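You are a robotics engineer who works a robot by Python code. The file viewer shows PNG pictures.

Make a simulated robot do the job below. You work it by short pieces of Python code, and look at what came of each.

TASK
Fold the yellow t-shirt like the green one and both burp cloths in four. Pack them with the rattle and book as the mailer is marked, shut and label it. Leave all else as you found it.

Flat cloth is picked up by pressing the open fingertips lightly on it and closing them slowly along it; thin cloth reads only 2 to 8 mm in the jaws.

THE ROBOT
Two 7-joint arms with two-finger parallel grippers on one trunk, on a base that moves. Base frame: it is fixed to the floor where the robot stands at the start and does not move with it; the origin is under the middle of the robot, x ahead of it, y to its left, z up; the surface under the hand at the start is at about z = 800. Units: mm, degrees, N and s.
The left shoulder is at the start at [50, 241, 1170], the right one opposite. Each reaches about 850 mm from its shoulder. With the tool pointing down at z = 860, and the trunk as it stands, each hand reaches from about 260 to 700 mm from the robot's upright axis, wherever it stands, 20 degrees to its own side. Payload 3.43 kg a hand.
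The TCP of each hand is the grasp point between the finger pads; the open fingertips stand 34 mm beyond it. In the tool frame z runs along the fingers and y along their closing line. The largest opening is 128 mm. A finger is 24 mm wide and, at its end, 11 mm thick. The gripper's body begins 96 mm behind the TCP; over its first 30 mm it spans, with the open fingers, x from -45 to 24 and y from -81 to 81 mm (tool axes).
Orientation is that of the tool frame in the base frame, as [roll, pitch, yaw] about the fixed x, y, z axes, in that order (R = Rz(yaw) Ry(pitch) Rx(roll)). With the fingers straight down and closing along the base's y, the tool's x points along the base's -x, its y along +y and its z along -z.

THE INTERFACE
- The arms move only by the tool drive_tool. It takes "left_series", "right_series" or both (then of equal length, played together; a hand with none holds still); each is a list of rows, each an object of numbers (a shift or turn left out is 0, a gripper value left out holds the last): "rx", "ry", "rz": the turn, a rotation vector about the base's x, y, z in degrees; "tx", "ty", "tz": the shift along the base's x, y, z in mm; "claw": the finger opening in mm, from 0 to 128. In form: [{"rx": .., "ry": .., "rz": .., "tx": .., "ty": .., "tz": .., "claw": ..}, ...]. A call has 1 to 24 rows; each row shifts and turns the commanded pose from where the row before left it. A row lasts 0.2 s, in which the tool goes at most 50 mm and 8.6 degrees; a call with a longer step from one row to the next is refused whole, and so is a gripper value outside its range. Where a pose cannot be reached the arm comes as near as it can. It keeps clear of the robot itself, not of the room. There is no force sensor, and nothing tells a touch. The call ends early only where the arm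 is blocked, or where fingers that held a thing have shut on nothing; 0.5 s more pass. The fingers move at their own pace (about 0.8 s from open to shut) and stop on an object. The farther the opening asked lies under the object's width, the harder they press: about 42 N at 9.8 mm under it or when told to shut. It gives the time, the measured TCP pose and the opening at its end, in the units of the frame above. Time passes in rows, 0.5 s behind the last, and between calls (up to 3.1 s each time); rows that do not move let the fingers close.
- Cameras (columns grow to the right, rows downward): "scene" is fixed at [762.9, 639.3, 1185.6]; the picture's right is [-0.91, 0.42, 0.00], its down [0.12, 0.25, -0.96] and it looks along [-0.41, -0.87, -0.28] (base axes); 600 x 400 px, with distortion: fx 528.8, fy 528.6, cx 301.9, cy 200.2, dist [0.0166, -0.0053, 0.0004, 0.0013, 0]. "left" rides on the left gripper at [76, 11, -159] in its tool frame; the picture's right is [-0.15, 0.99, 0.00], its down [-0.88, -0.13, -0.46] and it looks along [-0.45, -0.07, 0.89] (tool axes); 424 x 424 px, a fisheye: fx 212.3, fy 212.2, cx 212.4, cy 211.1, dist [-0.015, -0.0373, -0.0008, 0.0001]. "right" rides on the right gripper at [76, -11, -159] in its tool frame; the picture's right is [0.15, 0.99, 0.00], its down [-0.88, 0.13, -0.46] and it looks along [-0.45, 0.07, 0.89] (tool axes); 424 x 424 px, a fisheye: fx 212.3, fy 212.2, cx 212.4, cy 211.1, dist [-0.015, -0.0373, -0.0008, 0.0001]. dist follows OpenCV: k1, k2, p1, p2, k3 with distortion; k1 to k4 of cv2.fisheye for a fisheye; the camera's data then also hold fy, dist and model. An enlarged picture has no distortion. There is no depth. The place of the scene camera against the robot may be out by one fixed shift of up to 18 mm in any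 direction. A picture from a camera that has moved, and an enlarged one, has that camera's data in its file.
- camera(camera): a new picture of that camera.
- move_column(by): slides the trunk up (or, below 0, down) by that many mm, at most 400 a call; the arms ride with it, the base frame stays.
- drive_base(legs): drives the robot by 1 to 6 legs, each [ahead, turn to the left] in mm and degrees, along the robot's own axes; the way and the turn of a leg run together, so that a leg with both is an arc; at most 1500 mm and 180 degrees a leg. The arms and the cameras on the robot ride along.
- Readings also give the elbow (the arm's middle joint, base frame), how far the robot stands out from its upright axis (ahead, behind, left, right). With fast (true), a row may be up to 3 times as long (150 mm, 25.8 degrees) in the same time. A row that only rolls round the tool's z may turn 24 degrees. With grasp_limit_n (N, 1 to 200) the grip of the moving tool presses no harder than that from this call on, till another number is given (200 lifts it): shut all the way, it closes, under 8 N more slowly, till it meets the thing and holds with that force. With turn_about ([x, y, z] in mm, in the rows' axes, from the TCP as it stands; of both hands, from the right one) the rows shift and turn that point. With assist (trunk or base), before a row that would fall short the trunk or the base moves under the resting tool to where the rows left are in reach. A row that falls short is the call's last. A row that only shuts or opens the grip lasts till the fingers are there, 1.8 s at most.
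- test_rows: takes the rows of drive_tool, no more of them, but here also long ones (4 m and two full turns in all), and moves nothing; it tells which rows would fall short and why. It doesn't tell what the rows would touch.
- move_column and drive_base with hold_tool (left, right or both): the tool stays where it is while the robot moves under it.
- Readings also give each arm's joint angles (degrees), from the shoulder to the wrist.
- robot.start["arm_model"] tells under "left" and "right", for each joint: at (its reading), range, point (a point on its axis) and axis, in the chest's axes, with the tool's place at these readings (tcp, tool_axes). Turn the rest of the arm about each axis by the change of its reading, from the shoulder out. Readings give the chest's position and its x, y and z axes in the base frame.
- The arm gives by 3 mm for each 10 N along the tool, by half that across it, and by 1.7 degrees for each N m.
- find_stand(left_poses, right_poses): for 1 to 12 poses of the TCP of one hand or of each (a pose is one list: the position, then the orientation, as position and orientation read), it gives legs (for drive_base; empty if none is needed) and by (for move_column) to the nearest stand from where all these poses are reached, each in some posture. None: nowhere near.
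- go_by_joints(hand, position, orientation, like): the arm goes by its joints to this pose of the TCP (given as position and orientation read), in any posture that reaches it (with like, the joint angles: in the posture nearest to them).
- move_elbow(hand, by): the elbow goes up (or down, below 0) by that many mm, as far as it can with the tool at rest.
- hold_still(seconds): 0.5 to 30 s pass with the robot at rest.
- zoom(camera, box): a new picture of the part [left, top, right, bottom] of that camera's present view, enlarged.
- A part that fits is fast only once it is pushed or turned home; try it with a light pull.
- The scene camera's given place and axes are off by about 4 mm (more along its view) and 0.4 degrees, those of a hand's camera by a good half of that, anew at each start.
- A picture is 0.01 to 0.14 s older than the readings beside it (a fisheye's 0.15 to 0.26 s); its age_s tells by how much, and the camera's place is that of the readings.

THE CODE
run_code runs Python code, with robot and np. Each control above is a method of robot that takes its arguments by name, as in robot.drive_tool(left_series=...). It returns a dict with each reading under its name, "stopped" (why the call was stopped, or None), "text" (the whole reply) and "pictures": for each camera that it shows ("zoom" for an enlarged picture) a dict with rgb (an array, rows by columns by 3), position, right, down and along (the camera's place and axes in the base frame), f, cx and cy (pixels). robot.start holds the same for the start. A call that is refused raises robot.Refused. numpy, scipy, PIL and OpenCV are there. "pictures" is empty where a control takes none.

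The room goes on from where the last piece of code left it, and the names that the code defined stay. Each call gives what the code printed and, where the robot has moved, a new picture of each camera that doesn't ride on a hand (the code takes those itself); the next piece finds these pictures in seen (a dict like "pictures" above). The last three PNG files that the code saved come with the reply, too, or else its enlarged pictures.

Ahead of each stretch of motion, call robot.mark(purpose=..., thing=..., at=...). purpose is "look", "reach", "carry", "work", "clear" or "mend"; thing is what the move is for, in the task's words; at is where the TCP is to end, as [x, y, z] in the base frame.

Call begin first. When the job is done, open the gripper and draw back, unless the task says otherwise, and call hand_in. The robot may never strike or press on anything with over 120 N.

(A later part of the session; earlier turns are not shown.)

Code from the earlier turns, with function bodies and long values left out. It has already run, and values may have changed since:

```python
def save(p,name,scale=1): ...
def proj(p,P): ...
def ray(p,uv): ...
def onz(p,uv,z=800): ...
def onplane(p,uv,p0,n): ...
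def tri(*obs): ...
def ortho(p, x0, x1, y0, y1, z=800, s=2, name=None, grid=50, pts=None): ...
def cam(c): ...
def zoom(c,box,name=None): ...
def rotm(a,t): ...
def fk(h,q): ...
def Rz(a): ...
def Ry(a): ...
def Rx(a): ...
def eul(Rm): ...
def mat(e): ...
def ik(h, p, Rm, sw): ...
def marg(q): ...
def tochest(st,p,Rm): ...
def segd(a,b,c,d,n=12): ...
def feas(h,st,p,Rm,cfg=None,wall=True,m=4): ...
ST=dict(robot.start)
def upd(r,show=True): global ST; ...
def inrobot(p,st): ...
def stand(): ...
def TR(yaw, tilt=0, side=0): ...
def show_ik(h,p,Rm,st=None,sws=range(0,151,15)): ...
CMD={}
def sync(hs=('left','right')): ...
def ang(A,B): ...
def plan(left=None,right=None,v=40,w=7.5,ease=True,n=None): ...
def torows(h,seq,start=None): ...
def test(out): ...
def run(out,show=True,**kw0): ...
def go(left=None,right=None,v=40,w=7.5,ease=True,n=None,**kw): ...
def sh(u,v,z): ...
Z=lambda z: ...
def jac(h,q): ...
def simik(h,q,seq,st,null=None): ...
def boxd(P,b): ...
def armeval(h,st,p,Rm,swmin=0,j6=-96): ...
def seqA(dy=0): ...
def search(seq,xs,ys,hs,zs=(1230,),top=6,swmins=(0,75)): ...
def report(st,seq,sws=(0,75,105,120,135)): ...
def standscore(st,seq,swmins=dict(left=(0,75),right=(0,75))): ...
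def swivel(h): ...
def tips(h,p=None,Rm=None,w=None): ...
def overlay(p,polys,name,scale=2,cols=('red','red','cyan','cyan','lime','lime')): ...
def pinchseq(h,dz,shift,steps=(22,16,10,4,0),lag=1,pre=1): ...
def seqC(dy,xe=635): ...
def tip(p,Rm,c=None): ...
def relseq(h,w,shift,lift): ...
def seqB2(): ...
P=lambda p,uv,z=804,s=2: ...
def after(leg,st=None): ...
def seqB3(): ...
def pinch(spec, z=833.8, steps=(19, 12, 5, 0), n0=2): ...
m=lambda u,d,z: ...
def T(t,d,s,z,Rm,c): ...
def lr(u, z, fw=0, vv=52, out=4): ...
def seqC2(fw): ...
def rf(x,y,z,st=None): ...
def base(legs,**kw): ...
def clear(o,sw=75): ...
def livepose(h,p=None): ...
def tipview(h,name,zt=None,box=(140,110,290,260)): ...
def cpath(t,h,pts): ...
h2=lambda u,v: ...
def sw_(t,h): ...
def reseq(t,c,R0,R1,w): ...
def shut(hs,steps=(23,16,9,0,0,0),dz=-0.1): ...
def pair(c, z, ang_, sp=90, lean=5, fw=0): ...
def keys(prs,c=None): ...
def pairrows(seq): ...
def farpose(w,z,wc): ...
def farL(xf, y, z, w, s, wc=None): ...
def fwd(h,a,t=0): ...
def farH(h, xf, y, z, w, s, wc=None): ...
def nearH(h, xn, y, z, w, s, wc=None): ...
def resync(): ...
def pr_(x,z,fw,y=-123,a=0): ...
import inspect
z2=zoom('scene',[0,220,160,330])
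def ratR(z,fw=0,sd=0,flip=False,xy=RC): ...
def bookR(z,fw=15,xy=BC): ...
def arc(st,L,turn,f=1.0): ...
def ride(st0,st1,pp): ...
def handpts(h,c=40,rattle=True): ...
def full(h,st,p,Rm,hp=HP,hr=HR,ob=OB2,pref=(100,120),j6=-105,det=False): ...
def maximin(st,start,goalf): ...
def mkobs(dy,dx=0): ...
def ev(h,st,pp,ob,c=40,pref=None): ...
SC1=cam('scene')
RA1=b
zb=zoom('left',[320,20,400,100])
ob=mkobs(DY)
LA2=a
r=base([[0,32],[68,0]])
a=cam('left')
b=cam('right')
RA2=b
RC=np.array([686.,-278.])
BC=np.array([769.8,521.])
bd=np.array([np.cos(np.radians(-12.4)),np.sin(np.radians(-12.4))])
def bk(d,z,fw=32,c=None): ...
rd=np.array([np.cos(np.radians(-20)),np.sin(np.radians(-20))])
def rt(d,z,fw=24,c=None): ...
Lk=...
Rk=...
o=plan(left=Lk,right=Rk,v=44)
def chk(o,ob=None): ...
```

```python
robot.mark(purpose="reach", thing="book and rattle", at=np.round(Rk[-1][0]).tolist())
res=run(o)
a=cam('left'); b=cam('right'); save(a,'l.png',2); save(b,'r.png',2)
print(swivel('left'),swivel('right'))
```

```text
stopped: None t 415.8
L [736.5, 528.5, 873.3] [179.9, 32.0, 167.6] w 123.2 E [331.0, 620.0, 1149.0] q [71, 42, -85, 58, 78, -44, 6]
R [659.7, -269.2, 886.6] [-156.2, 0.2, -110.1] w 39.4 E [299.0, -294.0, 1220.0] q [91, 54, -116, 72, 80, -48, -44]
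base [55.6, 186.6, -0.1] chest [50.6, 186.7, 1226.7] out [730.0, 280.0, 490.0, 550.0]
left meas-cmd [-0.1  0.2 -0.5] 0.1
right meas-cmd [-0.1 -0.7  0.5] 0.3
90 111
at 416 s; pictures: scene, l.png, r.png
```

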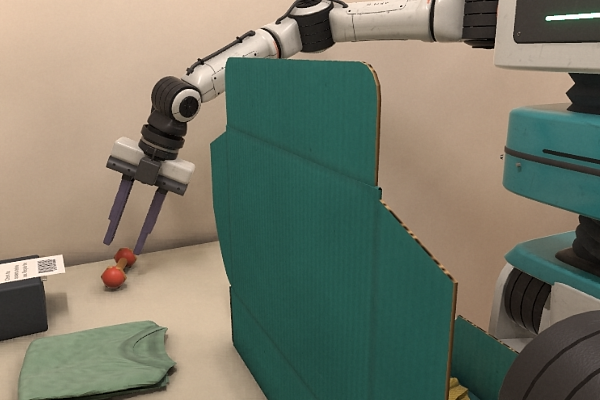

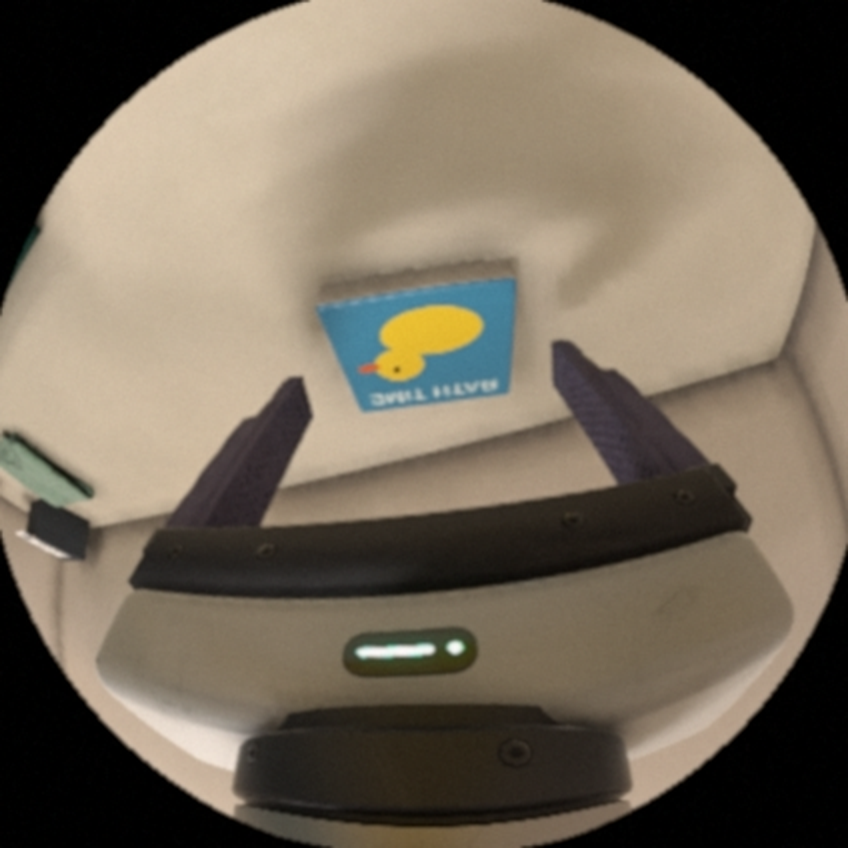

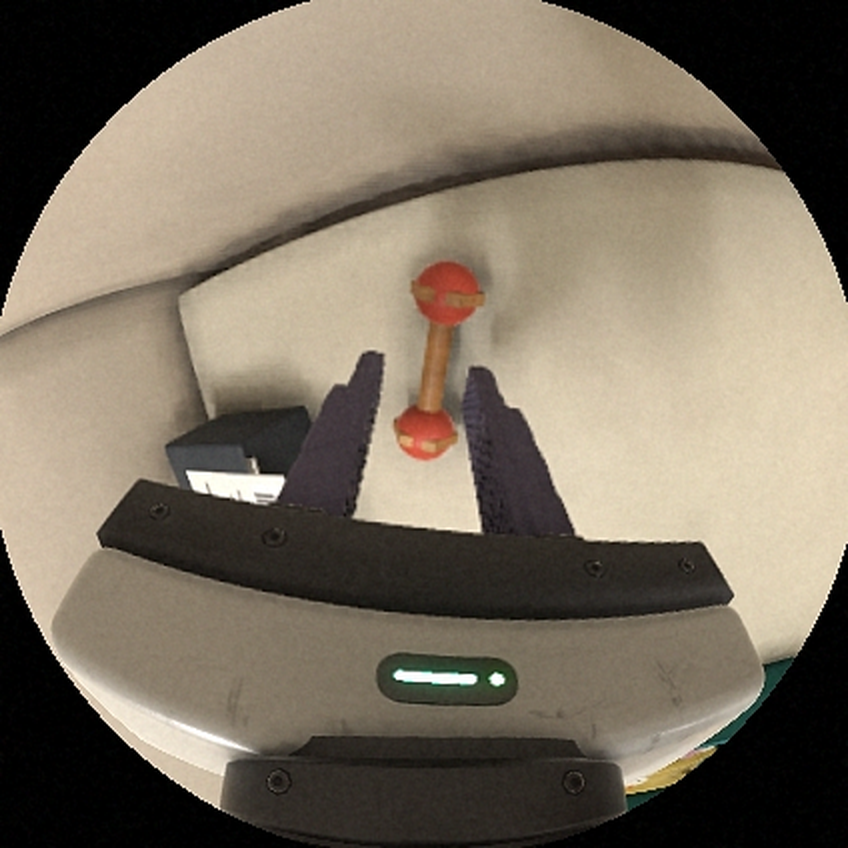

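```python
LA4=a;RA3=b
pts=np.array([P(a,uv,816.5) for uv in [(317,307),(516,278),(509,392),(362,412)]]); print(pts,pts.mean(0))
print(np.degrees(np.arctan2(*(pts[3]-pts[0])[[1,0]])),np.degrees(np.arctan2(*(pts[2]-pts[1])[[1,0]])),np.linalg.norm(pts[0]-pts[1]),np.linalg.norm(pts[0]-pts[3]))
print(tri((a,np.array((317,307))/2-.25),(zb,(85,314))),tri((a,np.array((516,278))/2-.25),(zb,(168,82))))
for uv,uv2 in [((447,293),(458,133)),((425,433),(415,205))]:
    print(P(b,uv,819),tri((b,np.array(uv)/2-.25),(z2,uv2)))
print(tri((b,np.array((447,293))/2-.25),(RA1,np.array((100,356))/2-.25)),tri((b,np.array((425,433))/2-.25),(RA1,np.array((121,419))/2-.25)))
zp=zoom('right',[75,190,165,265]); save(zp,'z1.png',2)
```

```text
[[709.9 486.5 816.5]
 [730.5 579.8 816.5]
 [823.4 559.  816.5]
 [803.2 464.7 816.5]] [766.75 522.5  816.5 ]
-13.15149289860517 -12.620198871609666 95.54710879979568 95.81299494327484
(array([712.4, 484.7, 813.5]), array([0.2, 0.2])) (array([732.5, 579.7, 815.2]), array([0.7, 0.7]))
[ 667.7 -314.5  819. ] (array([ 672.2, -315.1,  815.4]), array([3., 3.]))
[ 697.  -232.4  819. ] (array([ 702. , -231.3,  815.6]), array([3., 3.]))
(array([ 665.3, -316. ,  823.4]), array([1.4, 1.4])) (array([ 692.3, -236.7,  825.4]), array([1.8, 1.8]))
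at 416 s; pictures: z1.png
```

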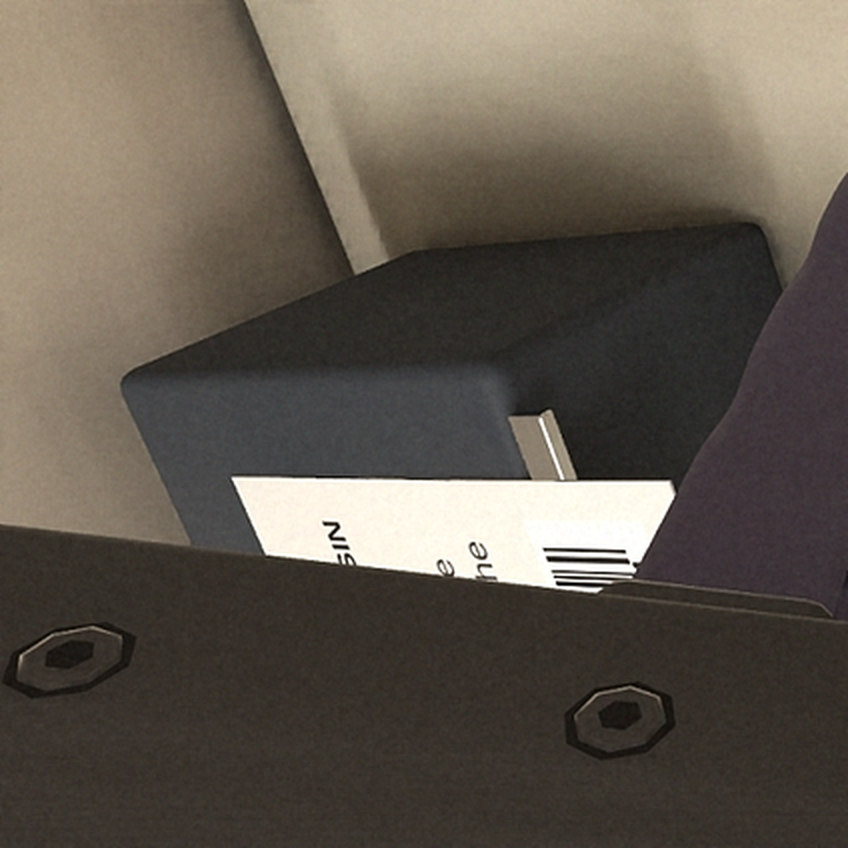

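```python
RC=np.array([682.5,-273.8]); BC=np.array([769.5,521.6])
Lk=[bk(-4,825,32,118),bk(6,808.3,32,114)]
Rk=[rt(-3,830,18,36),rt(3,809,15,33)]
o=plan(left=Lk,right=Rk,v=20); chk(o)
if test(o):
    robot.mark(purpose="reach", thing="book and rattle", at=np.round(Rk[-1][0]).tolist())
    res=run(o)
    if not res['stopped']:
        o2={h:[(CMD[h][0].copy(),CMD[h][1].copy(),0)] for h in CMD}
        res=run(o2,grasp_limit_n=25)
    a=cam('left'); b=cam('right'); save(a,'l.png',2); save(b,'r.png',2)
```

```text
left [(73, 'flapL'), (74, 'flapL'), (71, 'flapL'), (69, 'flapL')]
right [(48, 'rwall'), (58, 'rwall'), (55, 'rwall'), (52, 'rwall')]
4 rows: every row is in reach
stopped: None t 417.2
L [757.5, 523.9, 837.3] [180.0, 32.0, 167.6] w 114.2 E [350.0, 582.0, 1127.0] q [68, 33, -83, 44, 83, -41, -3]
R [676.7, -271.8, 841.8] [-164.8, 0.1, -110.1] w 33.3 E [340.0, -249.0, 1183.0] q [81, 42, -110, 47, 96, -53, -63]
base [55.6, 186.5, -0.1] chest [50.5, 186.7, 1226.7] out [750.0, 280.0, 450.0, 540.0]
left meas-cmd [-0.3 -0.3  0.2] 0.0
right meas-cmd [-0.3  0.  -0. ] 0.2
stopped: None t 418.8
L [757.4, 523.9, 837.0] [180.0, 32.0, 167.6] w 99.5 E [350.0, 582.0, 1127.0] q [68, 33, -83, 43, 83, -41, -3]
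R [676.7, -272.0, 841.8] [-164.8, 0.1, -110.1] w 12.5 E [340.0, -249.0, 1183.0] q [81, 42, -110, 47, 96, -53, -63]
base [55.6, 186.5, -0.1] chest [50.5, 186.6, 1226.7] out [750.0, 280.0, 450.0, 540.0]
left meas-cmd [-0.4 -0.3 -0.1] 0.0
right meas-cmd [-0.3 -0.2 -0. ] 0.2
at 419 s; pictures: scene, l.png, r.png
```

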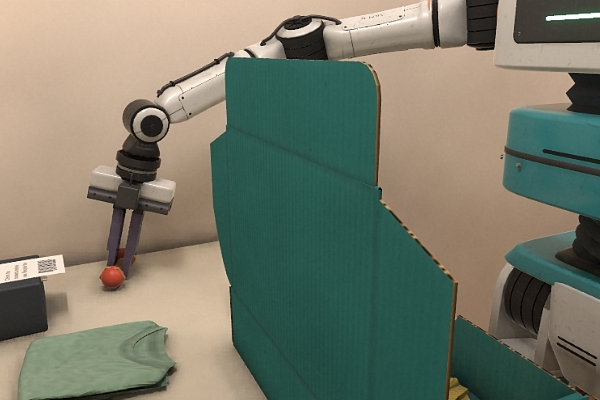

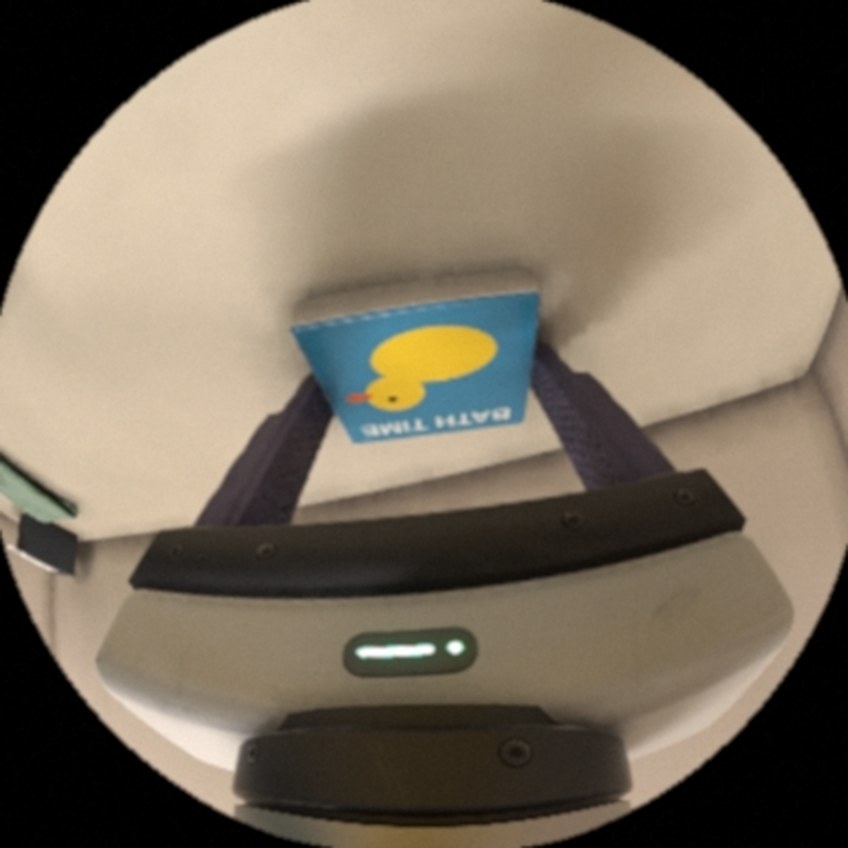

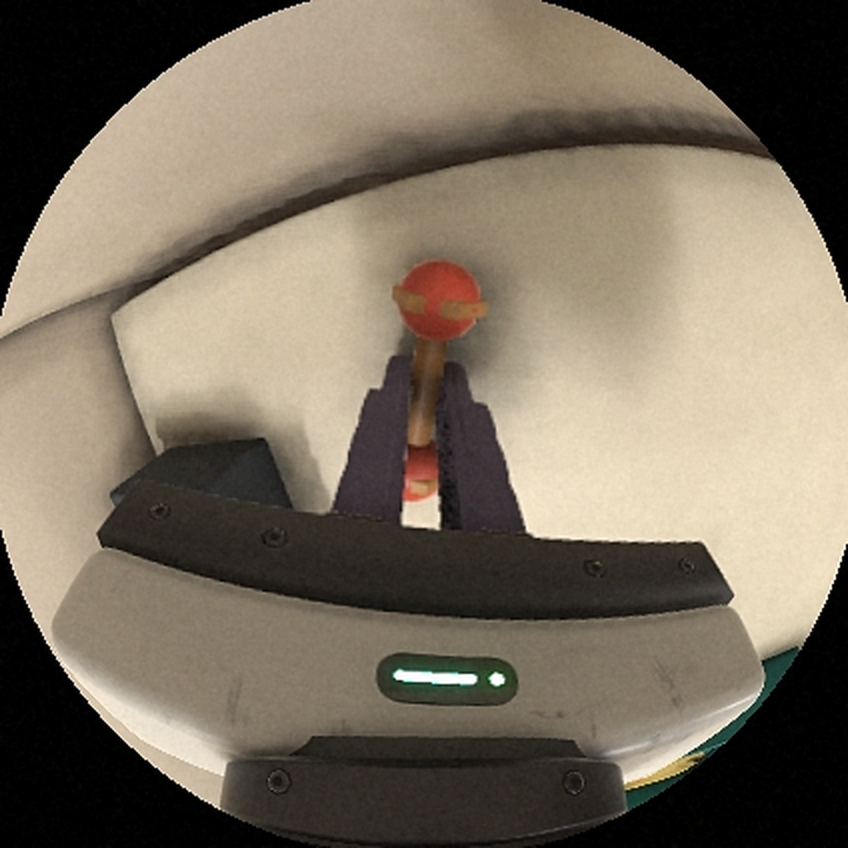

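```python
ob['flapR']=([572,-54,885],[582,30,1085]); ob['flapL']=([572,355,885],[582,437,1085]); ob['lid']=([572,24,800],[582,358,1177])
ob['box']=([357,14,800],[580,367,883])
def chk(o,ob_=None,extra={}):
    for h in o:
        rs=[]
        for r_ in o[h]:
            hp,hr=handpts(h,r_[2] if r_[2]>0 else ST[h+'_opening'] if h+'_opening' in ST else 20,False)
            if h in extra: hp=np.vstack([hp,extra[h][:,:3]]);hr=np.r_[hr,extra[h][:,3]]
            rs.append(full(h,stand(),r_[0],r_[1],hp,hr,ob_ or ob,(100,115) if h=='right' else (80,95),j6=-110,det=True))
        print(h,[r_ if r_==-999 else (r_[0],r_[1],r_[2]) for r_ in rs])
print([k for k in ST if 'left' in k])
# held things in tool frames
Rl=CMD['left'][1];pl=CMD['left'][0]
bn=np.array([-bd[1],bd[0]])
BKP=np.array([[*(Rl.T@(np.r_[BC+sx*46*bd+sy*46*bn,807]-pl)),8] for sx in(-1,1) for sy in(-1,1)])
RTP=np.array([(43,0,23,23),(-43,0,23,23)],float)
Lk=[bk(-2,850,31),tip((670,538,888),TR(-10,20)),tip((555,530,925),TR(-6,9)),tip((492,470,945),TR(-2,7)),tip((478,400,945),TR(0,12)),tip((474,350,945),TR(0,18))]
Rk=[rt(-6,850,14),tip((610,-232,893),Rz(-18)@fwd('right',9,-3)),tip((522,-150,927),Rz(-12)@fwd('right',3,-6)),tip((488,-45,942),Rz(-5)@fwd('right',5,-4)),tip((492,60,938),fwd('right',15)),tip((522,108,905),fwd('right',26))]
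o=plan(left=Lk,right=Rk,v=42); chk(o,extra=dict(left=BKP,right=RTP)); print(len(o['left']),test(o))
print(np.round([np.linalg.norm(a_[0]-b_[0]) for a_,b_ in zip(o['left'],o['right'])]))
```

```text
['left_position', 'left_orientation', 'left_width', 'left_joint angles', 'left_elbow', 'trunk travel left (down, up)', "left joints allow a turn about the tool's z of", 'left hand out of reach, approached as far as the arm can']
left [(66, 'flapL', 37), (69, 'flapL', 38), (61, 'flapL', 10), (41, 'flapL', 10), (32, 'flapL', 10), (32, 'flapL', 10), (35, 'flapL', 23), (23, 'flapL', 23), (31, 'flapL', 23), (41, 'flapL', 23), (40, 'box', 23), (39, 'box', 23), (42, 'box', 23), (43, 'box', 23)]
right [(53, 'rwall', 19), (59, 'rwall', 19), (53, 'rwall', 29), (42, 'rwall', 29), (35, 'rwall', 29), (31, 'rwall', 29), (35, 'rwall', 29), (30, 'flapR', 10), (19, 'flapR', 10), (27, 'flapR', 10), (36, 'lid', 10), (43, 'box', 21), (24, 'box', 21), (9, 'box', 21)]
14 rows: every row is in reach
14 True
[800. 797. 787. 769. 743. 710. 672. 617. 548. 480. 408. 338. 276. 249.]
at 419 s; pictures: scene
```

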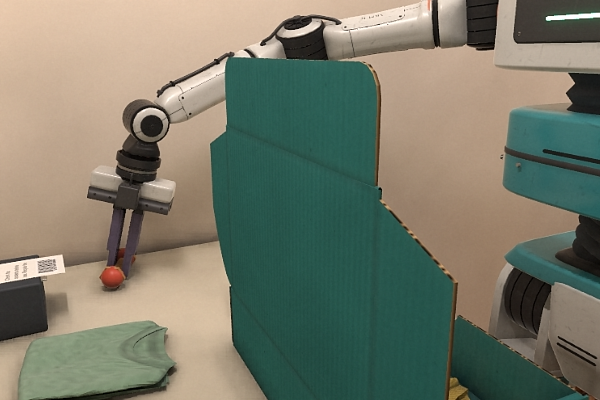

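```python
robot.mark(purpose="carry", thing="rattle and book", at=np.round(Rk[-1][0]).tolist())
res=run(o)
a=cam('left'); b=cam('right'); save(a,'l.png',2); save(b,'r.png',2)
print(swivel('left'),swivel('right'))
```

```text
stopped: None t 422.7
L [463.7, 349.7, 977.2] [180.0, 18.1, 180.0] w 99.5 E [323.0, 643.0, 1208.0] q [85, 47, -90, 128, 67, -86, 82]
R [507.3, 107.6, 935.3] [-153.8, 0.2, -90.0] w 12.5 E [387.0, -173.0, 1257.0] q [98, 26, -114, 117, 59, -71, 10]
base [55.6, 186.5, -0.1] chest [50.7, 186.5, 1226.7] out [490.0, 280.0, 510.0, 430.0]
left meas-cmd [ 0.2 -0.3 -0.1] 0.1
right meas-cmd [ 0.2 -0.4 -0.3] 0.3
89 107
at 423 s; pictures: scene, l.png, r.png
```

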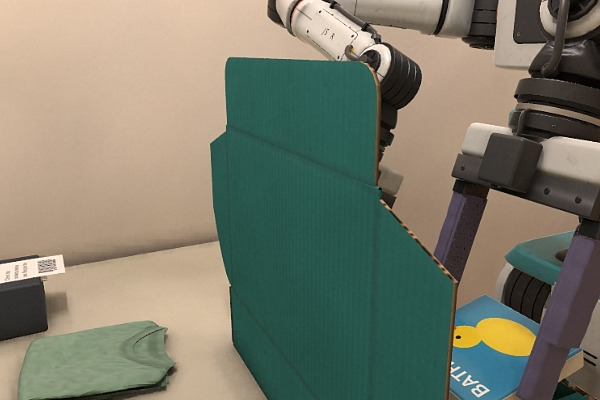

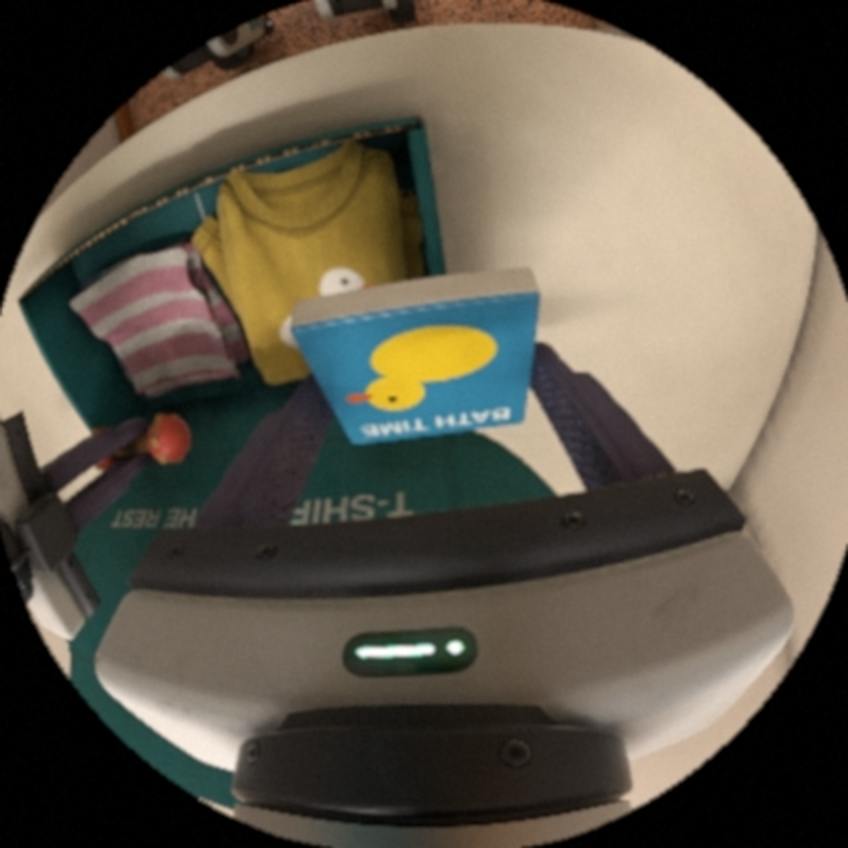

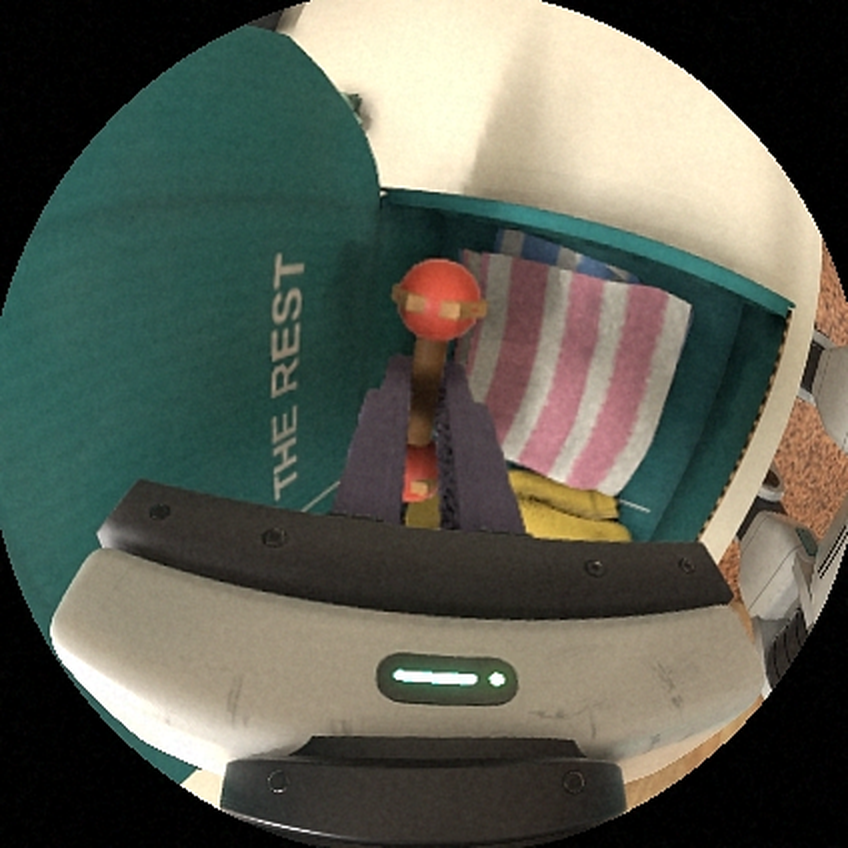

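```python
LA5=a;RA4=b
T2=lambda p,u,q,v: tri((p,np.array(u)/2-.25),(q,np.array(v)/2-.25))
print('near right',T2(a,(70,301),b,(691,306)))
print('far right',T2(a,(139,396),b,(462,250)))
print('far left',T2(a,(240,376),LA2,(464,370)))
print('near left',T2(a,(186,248),b,(614,496)))
print('hinge R',T2(b,(381,191),RA2,(318,238)),'front R',T2(b,(796,306),RA2,(647,267)))
print('front R', T2(a,(21,301),b,(796,306)), 'front L',P(a,(421,120),883))
```

```text
near right (array([401.4,  40.3, 832.4]), array([1.2, 1.2]))
far right (array([543.5,  44.6, 815.8]), array([5.1, 5.1]))
far left (array([538.7, 177.5, 819.5]), array([0.3, 0.3]))
near left (array([406.6, 180.1, 819.8]), array([2.5, 2.5]))
hinge R (array([573.3,  16. , 884.7]), array([0.5, 0.5])) front R (array([354.3,  15. , 882.3]), array([1.7, 1.7]))
front R (array([357.4,  17.1, 878.3]), array([6.6, 6.6])) front L [356.6 365.9 883. ]
at 423 s; pictures: none, as the robot has not moved
```

```python
Rk=[tip((542,110,862),fwd('right',28)),tip((548,110,830),fwd('right',28))]
o=plan(right=Rk,v=[28,16])
if test(o):
    robot.mark(purpose="carry", thing="rattle", at=np.round(Rk[-1][0]).tolist())
    res=run(o)
    a=cam('left'); b=cam('right'); save(a,'l.png',2); save(b,'r.png',2)
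```

```text
5 rows: every row is in reach
stopped: None t 424.0
L [463.5, 349.5, 977.3] [180.0, 18.1, 179.9] w 99.5 E [323.0, 643.0, 1209.0] q [85, 47, -90, 128, 67, -86, 82]
R [532.7, 109.4, 860.1] [-152.0, 0.1, -90.1] w 12.5 E [395.0, -155.0, 1210.0] q [88, 22, -119, 107, 48, -65, 13]
base [55.6, 186.5, -0.1] chest [50.6, 186.6, 1228.2] out [510.0, 280.0, 510.0, 410.0]
right meas-cmd [ 0.7 -0.6  0.1] 0.1
at 424 s; pictures: scene, l.png, r.png
```

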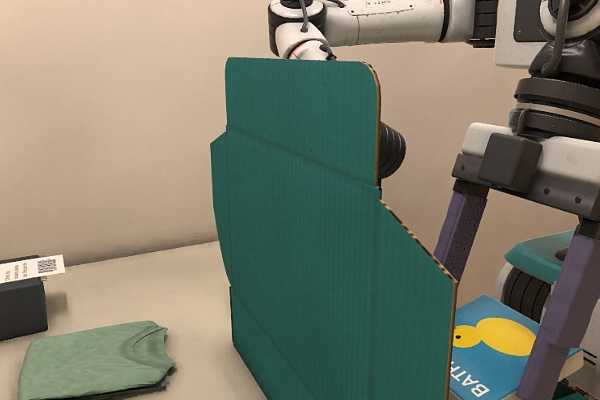

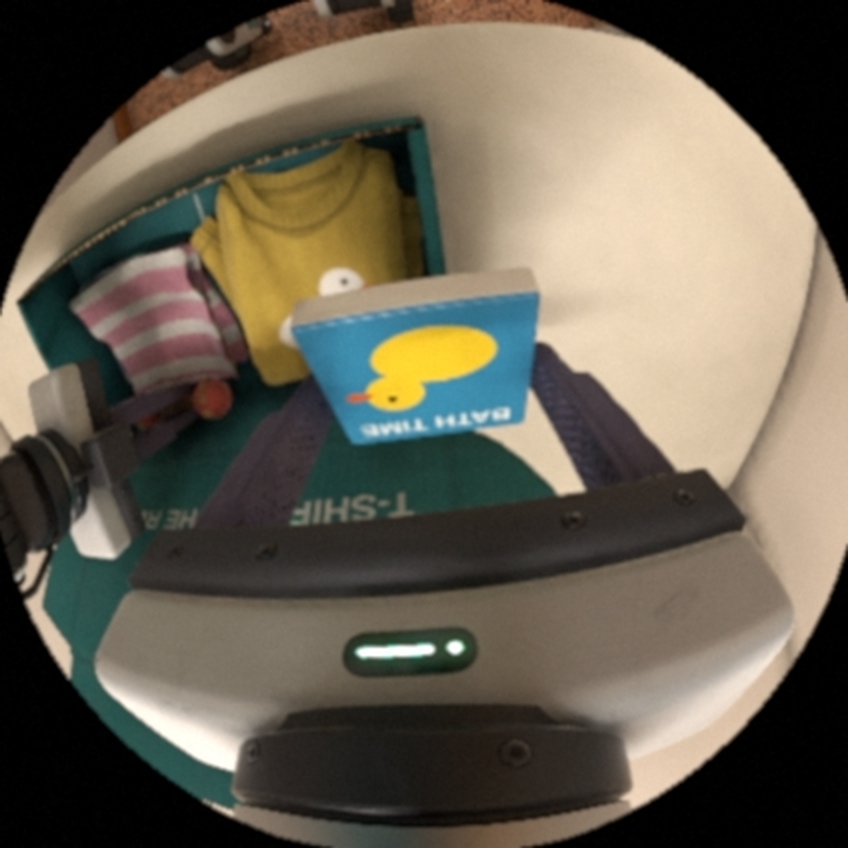

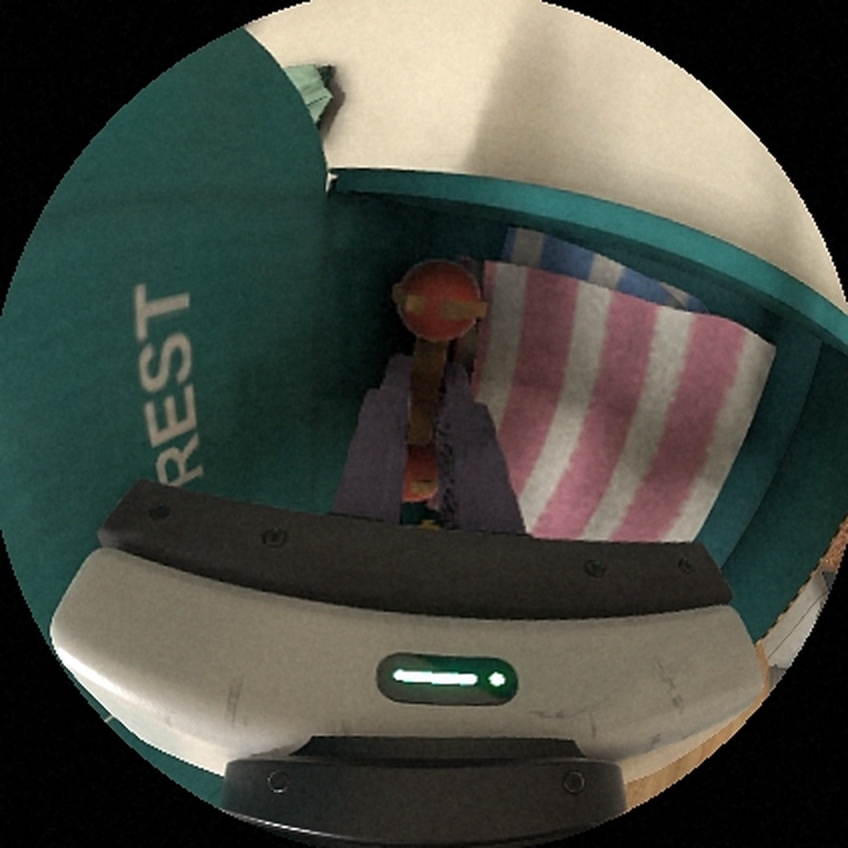

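```python
HX,HZ,yc,HW=575.,883.,190.7,162.5
def lidR(e): return Ry(-(90-e))   # rotation of the lid from upright
print(lidR(0)@[0,0,1])
def flap_pose(h,phi,e=90,d=56,s=157,lag=0,t0=0,c=None):
    sg=1 if h=='left' else -1
    Q=Rz(sg*phi); L=lidR(e)
    R_=Q@TR(-90*sg,t0)
    pc=np.array([0,sg*HW,s+12])+Q@np.array([0,sg*d,0])     # pad centre, 12 mm from the tip
    R_=Ry(lag)@L@R_; pc=np.array([HX,yc,HZ])+L@pc
    return tip(pc+12*R_[:,2],R_,c)
def qs(h,st,pp,sw):
    pc,Rc=tochest(st,pp[0],pp[1]);r=ik(h,pc,Rc,np.array([sw]))
    if r is None: return None
    q=r[0][0];return (q[0] if q[0,5]<0 else q[1]).round().astype(int).tolist()
for st in [stand(),(-20,186.6,0,1227)]:
  for phi,e,lag in [(0,90,0),(45,90,0),(90,90,0),(115,90,0),(92,70,0),(92,55,0),(92,40,0),(92,40,20),(92,30,30)]:
    print(st[0],phi,e,lag,[ (qs(h,st,flap_pose(h,phi,e,lag=lag),sw)) for h,sw in(('left',90),('right',105))], flap_pose('right',phi,e,lag=lag)[0].round())
```

```text
[-1.00000000e+00  0.00000000e+00  1.11022302e-16]
50.6 0 90 0 [[99, 38, -89, 83, 97, -97, -45], [112, 37, -108, 84, 108, -87, -46]] [ 575.  -28. 1074.]
50.6 45 90 0 [[100, 41, -89, 94, 98, -97, 8], [114, 39, -108, 95, 108, -86, 7]] [ 535.  -11. 1074.]
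50.6 90 90 0 [[99, 37, -88, 97, 98, -97, 60], [113, 36, -106, 97, 108, -86, 59]] [ 519.   28. 1074.]
50.6 115 90 0 [[99, 33, -87, 94, 98, -97, 87], [111, 32, -104, 95, 108, -86, 85]] [ 524.   52. 1074.]
50.6 92 70 0 [[95, 48, -87, 131, 77, -90, 84], [114, 45, -108, 131, 82, -77, 88]] [ 457.   30. 1043.]
50.6 92 55 0 [[86, 49, -95, 149, 48, -94, 101], [106, 44, -114, 149, 51, -84, 112]] [ 420.   30. 1007.]
50.6 92 40 0 [[76, 42, -119, 154, 5, -106, 115], [91, 31, -132, 153, 14, -105, 132]] [393.  30. 963.]
50.6 92 40 20 [[82, 49, -99, 148, 45, -92, 103], [102, 42, -118, 148, 48, -82, 115]] [399.  30. 968.]
50.6 92 30 30 [[79, 48, -105, 148, 37, -91, 105], [97, 40, -122, 148, 40, -83, 118]] [390.  30. 938.]
-20 0 90 0 [[99, 27, -90, 59, 94, -98, -58], [106, 25, -106, 58, 107, -90, -59]] [ 575.  -28. 1074.]
-20 45 90 0 [[99, 32, -89, 73, 96, -97, -3], [109, 30, -106, 73, 108, -89, -4]] [ 535.  -11. 1074.]
-20 90 90 0 [[99, 29, -88, 77, 96, -97, 48], [109, 27, -105, 77, 108, -88, 47]] [ 519.   28. 1074.]
-20 115 90 0 [[98, 25, -88, 74, 96, -97, 74], [108, 23, -104, 74, 108, -88, 73]] [ 524.   52. 1074.]
-20 92 70 0 [[95, 44, -88, 116, 76, -87, 74], [111, 41, -108, 116, 83, -75, 77]] [ 457.   30. 1043.]
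-20 92 55 0 [[86, 49, -92, 136, 50, -87, 90], [106, 44, -113, 135, 54, -76, 100]] [ 420.   30. 1007.]
-20 92 40 0 [[75, 48, -107, 144, 12, -92, 104], [93, 40, -124, 143, 17, -90, 119]] [393.  30. 963.]
-20 92 40 20 [[83, 49, -95, 136, 49, -85, 92], [102, 43, -115, 135, 53, -75, 102]] [399.  30. 968.]
-20 92 30 30 [[79, 49, -98, 136, 42, -84, 94], [97, 43, -118, 135, 46, -75, 105]] [390.  30. 938.]
at 424 s; pictures: none, as the robot has not moved
```

```python
robot.mark(purpose="clear", thing="rattle", at=[575,-28,1136])
res=run({'right':[(CMD['right'][0].copy(),CMD['right'][1].copy(),24)]})
Rk=[tip((527,110,872),fwd('right',27),24),tip((488,75,965),fwd('right',18),26),tip((485,0,1060),fwd('right',10),28),tip((525,-28,1100),fwd('right',5),30),tip((575,-28,1102),fwd('right',0),30)]
Lk=[tip((474,345,945),TR(0,18)),tip((472,320,944),TR(0,20)),tip((470,225,935),TR(0,25)),tip((468,145,915),TR(0,30)),tip((468,113,880),TR(0,32))]
o=plan(left=Lk,right=Rk,v=[25,42,42,42,35]); chk(o,{k:v for k,v in ob.items() if k!='box'},extra=dict(left=BKP)); print(len(o['left']),test(o))
def armdist(o,sws=dict(left=89,right=107)):
    out=[]
    for l_,r_ in zip(o['left'],o['right']):
        S=[]
        for h,pp in(('left',l_),('right',r_)):
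            hp,hr=handpts(h,max(pp[2],20) if pp[2]>0 else ST[h+'_width'],False);e=armeval(h,stand(),pp[0],pp[1],sws[h],-112)
            pts=hp@pp[1].T+pp[0]
            if e is not None: pts=np.vstack([pts,e['pts'][7:]]);hr=np.r_[hr,72,60,[55]*5]
            S.append((pts,hr))
        out.append(round((np.linalg.norm(S[0][0][:,None]-S[1][0][None],axis=-1)-S[0][1][:,None]-S[1][1][None]).min()))
    print('between arms',out)
armdist(o)
```

```text
stopped: None t 425.4
L [463.5, 349.6, 977.3] [180.0, 18.1, 179.9] w 99.5 E [323.0, 643.0, 1209.0] q [85, 47, -90, 128, 67, -86, 82]
R [532.0, 109.9, 860.1] [-151.9, 0.1, -90.1] w 23.7 E [395.0, -154.0, 1210.0] q [88, 22, -119, 108, 48, -65, 13]
base [55.6, 186.5, -0.1] chest [50.6, 186.7, 1228.2] out [520.0, 280.0, 510.0, 410.0]
right meas-cmd [-0.  -0.1  0.1] 0.2
left [(52, 'flapL', 24), (52, 'flapL', 24), (51, 'flapL', 24), (52, 'flapL', 24), (53, 'lid', 23), (53, 'lid', 24), (54, 'lid', 24), (54, 'lid', 24), (55, 'lid', 23), (56, 'lid', 24), (56, 'lid', 24), (56, 'lid', 23)]
right [(4, 'lid', 5), (15, 'lid', 5), (29, 'lid', 5), (47, 'lid', 5), (56, 'lid', 5), (51, 'lid', 10), (46, 'lid', 10), (54, 'lid', 10), (42, 'flapR', 5), (24, 'flapR', 5), (14, 'flapR', 5), (19, 'flapR', 5)]
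12 rows: every row is in reach
12 True
between arms [103, 103, 105, 107, 120, 132, 144, 137, 130, 138, 158, 172]
at 426 s; pictures: scene
```

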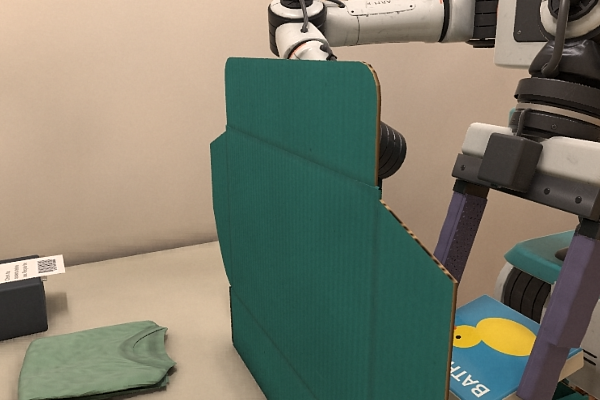

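```python
robot.mark(purpose="carry", thing="book", at=np.round(Lk[-1][0]).tolist())
res=run(o)
a=cam('left'); b=cam('right'); save(a,'l.png',2); save(b,'r.png',2)
print(swivel('left'),swivel('right'))
```

```text
stopped: None t 428.5
L [449.5, 112.8, 908.9] [-179.8, 31.9, -179.9] w 99.5 E [400.0, 401.0, 1153.0] q [77, -2, -102, 105, 44, -93, 110]
R [574.3, -27.9, 1135.8] [-179.9, 0.1, -89.7] w 30.7 E [344.0, -218.0, 1330.0] q [114, 36, -101, 79, 108, -97, -47]
base [55.6, 186.5, -0.1] chest [50.5, 186.7, 1226.2] out [590.0, 280.0, 290.0, 470.0]
left meas-cmd [-0.5 -0.2  0.1] 0.2
right meas-cmd [-0.7  0.1 -0.2] 0.3
87 100
at 429 s; pictures: scene, l.png, r.png
```

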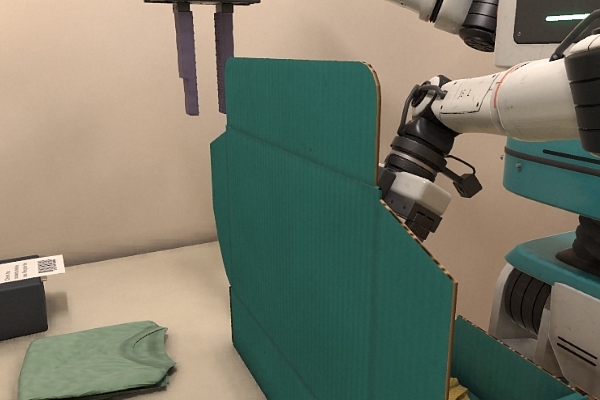

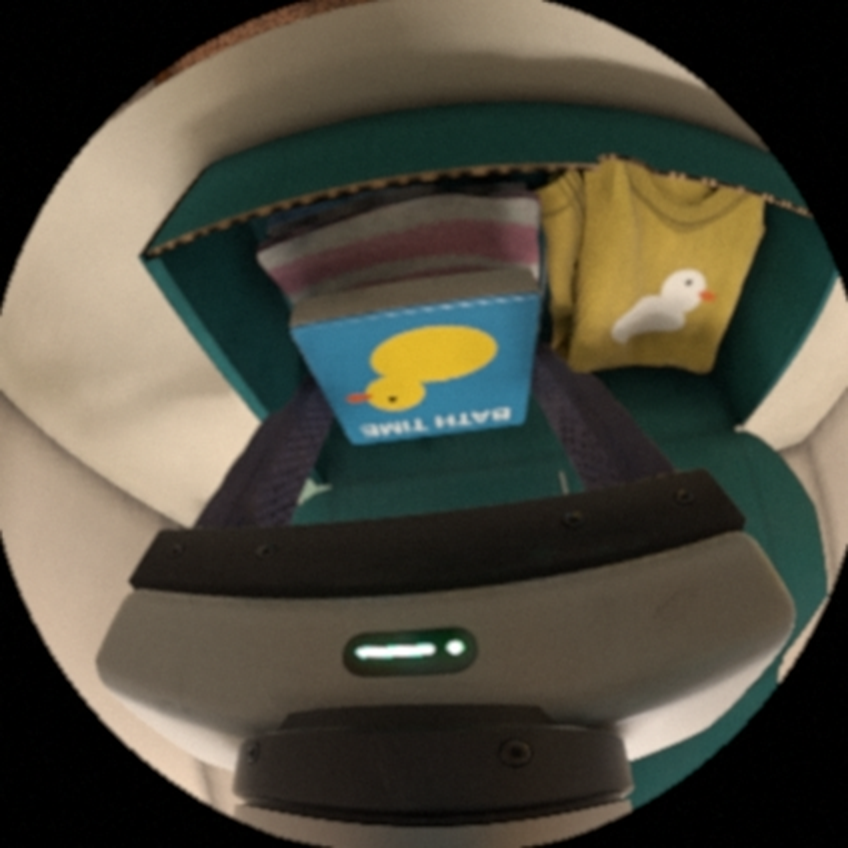

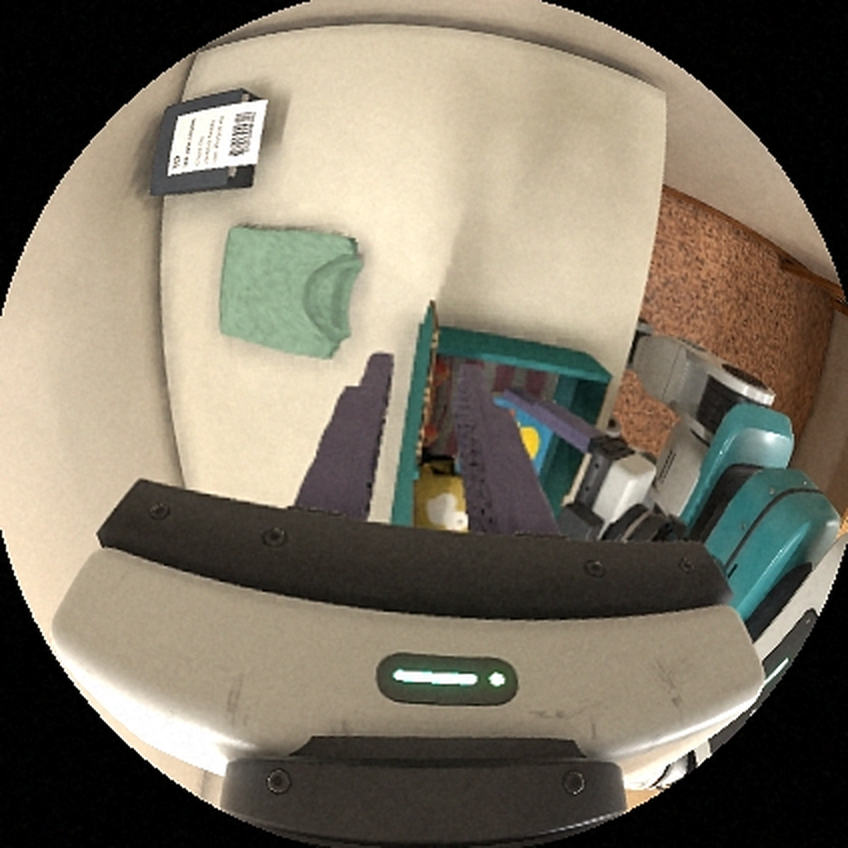

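```python
RA5=b
zr=zoom('right',[195,150,305,260]); save(zr,'z1.png',2)
zlab=zoom('right',[70,35,140,105]); save(zlab,'z2.png',2)
o=plan(left=[tip((467,113,837),TR(0,32))],v=16)
if test(o):
    robot.mark(purpose="carry", thing="book", at=np.round(o['left'][-1][0]).tolist())
    res=run(o)
    a=cam('left'); save(a,'l.png',2)
```

```text
4 rows: every row is in reach
stopped: None t 429.6
L [449.1, 112.2, 865.7] [-179.8, 31.9, -179.9] w 99.5 E [394.0, 397.0, 1134.0] q [74, -2, -107, 101, 40, -89, 111]
R [574.3, -28.0, 1135.7] [-179.8, 0.0, -89.8] w 30.7 E [344.0, -218.0, 1330.0] q [114, 36, -101, 80, 108, -97, -47]
base [55.6, 186.5, -0.1] chest [50.7, 186.7, 1226.9] out [590.0, 280.0, 290.0, 470.0]
left meas-cmd [ 0.1 -0.8 -0.1] 0.2
at 430 s; pictures: scene, z1.png, z2.png, l.png
```

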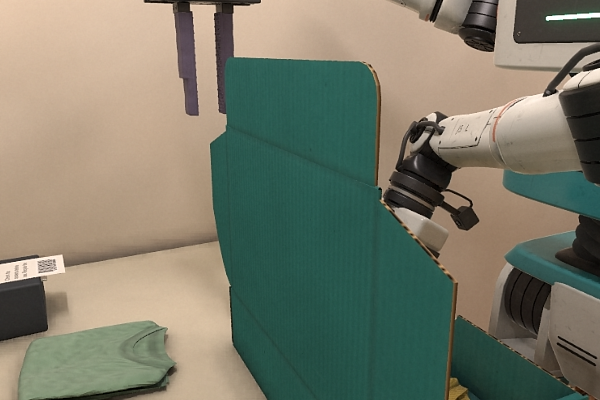

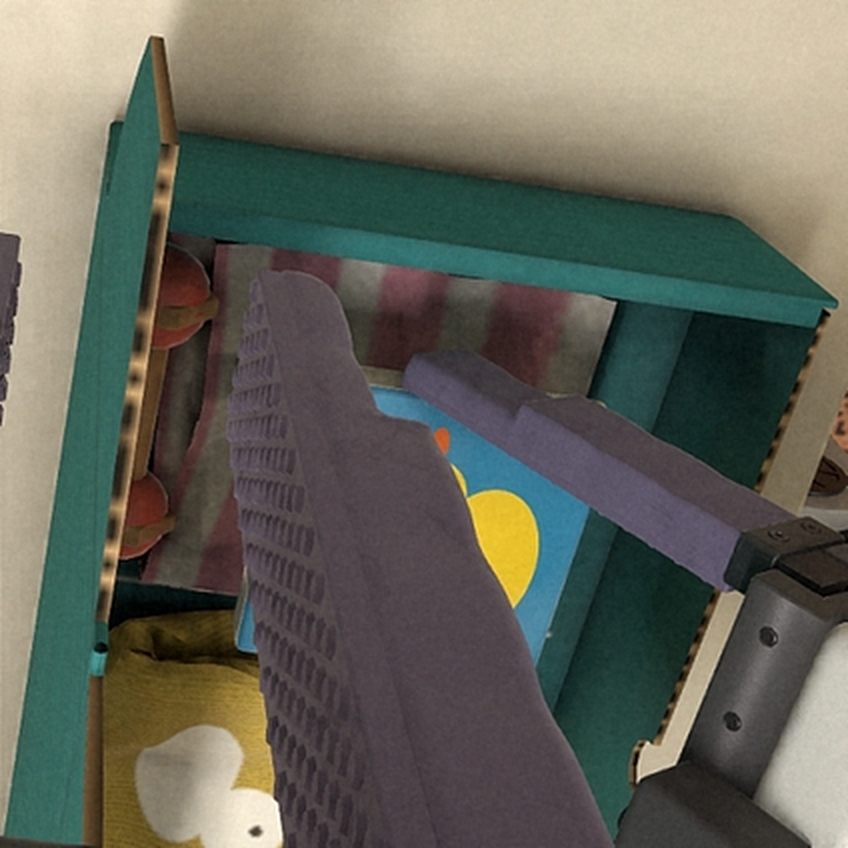

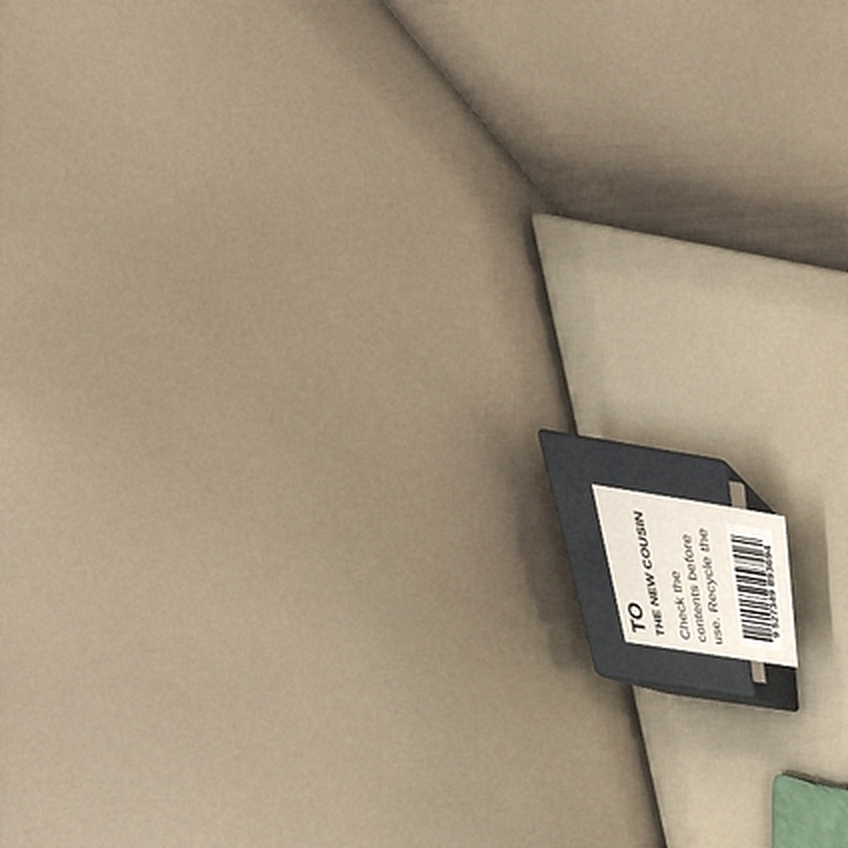

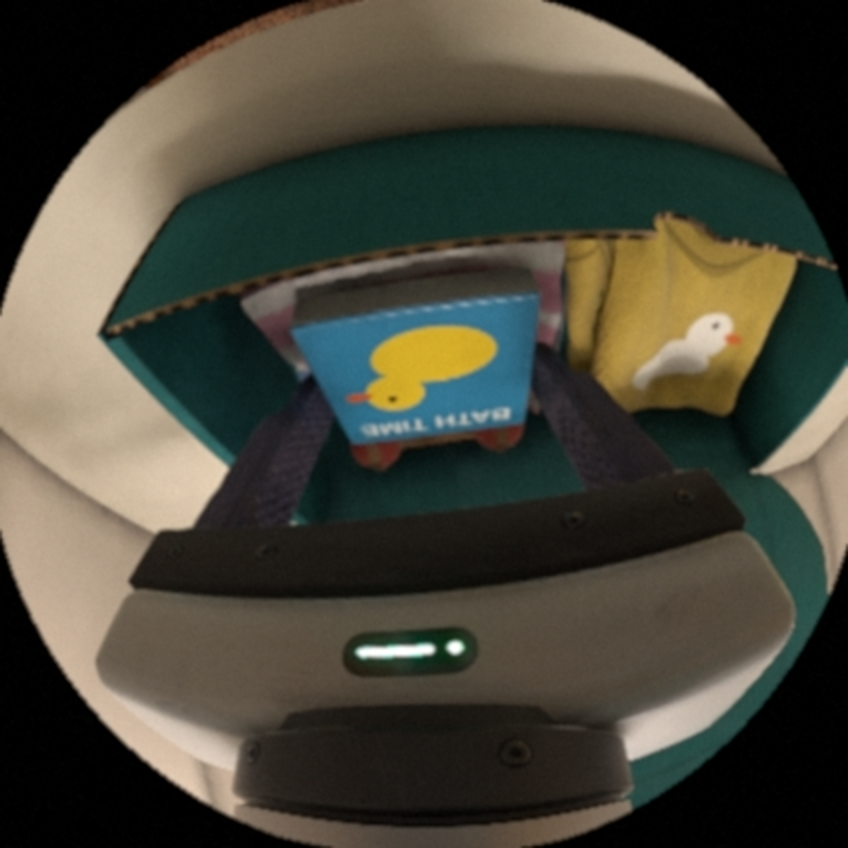

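```python
robot.mark(purpose="clear", thing="book", at=[575,409,1136])
res=run({'left':[(CMD['left'][0].copy(),CMD['left'][1].copy(),110)]})
Lk=[tip((460,115,880),TR(0,30),110),tip((466,175,965),TR(-22,21),90),tip((485,320,1062),TR(-58,9),50),tip((525,400,1103),Ry(-4)@TR(-84),32),tip((575,409,1102),TR(-90),30)]
o=plan(left=Lk,v=[28,44,44,44,35],w=8); chk(o,{k:v for k,v in ob.items() if k!='box'}); print(len(o['left']))
if test(o):
    res=run(o)
    a=cam('left'); b=cam('right'); save(a,'l.png',2); save(b,'r.png',2)
    print(swivel('left'),swivel('right'))
```

```text
stopped: None t 430.4
L [449.4, 113.1, 865.9] [-179.8, 31.9, -179.9] w 110.4 E [394.0, 398.0, 1134.0] q [74, -2, -107, 101, 40, -89, 111]
R [574.2, -28.0, 1135.7] [-179.8, 0.0, -89.8] w 30.7 E [344.0, -218.0, 1330.0] q [114, 36, -101, 80, 108, -97, -47]
base [55.6, 186.5, -0.1] chest [50.6, 186.6, 1226.9] out [590.0, 280.0, 290.0, 470.0]
left meas-cmd [0.4 0.1 0.1] 0.2
left [(101, 'lid', 41), (99, 'lid', 41), (98, 'lid', 0), (89, 'lid', 0), (80, 'lid', 0), (73, 'lid', 0), (66, 'lid', 0), (61, 'lid', 0), (54, 'lid', 14), (43, 'lid', 14), (38, 'lid', 3), (35, 'lid', 2), (32, 'flapL', 0), (24, 'flapL', 0), (15, 'flapL', 0), (19, 'flapL', 0)]
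16
16 rows: every row is in reach
stopped: None t 434.6
L [575.2, 408.9, 1136.1] [180.0, -0.1, 89.9] w 29.1 E [354.0, 594.0, 1288.0] q [103, 36, -84, 78, 98, -106, -46]
R [574.2, -28.0, 1135.9] [-179.8, 0.1, -89.8] w 30.7 E [344.0, -218.0, 1330.0] q [114, 36, -101, 80, 108, -97, -47]
base [55.6, 186.5, -0.1] chest [50.5, 186.6, 1226.1] out [590.0, 280.0, 470.0, 470.0]
left meas-cmd [ 0.2 -0.1  0.1] 0.1
86 100
at 435 s; pictures: scene, l.png, r.png
```

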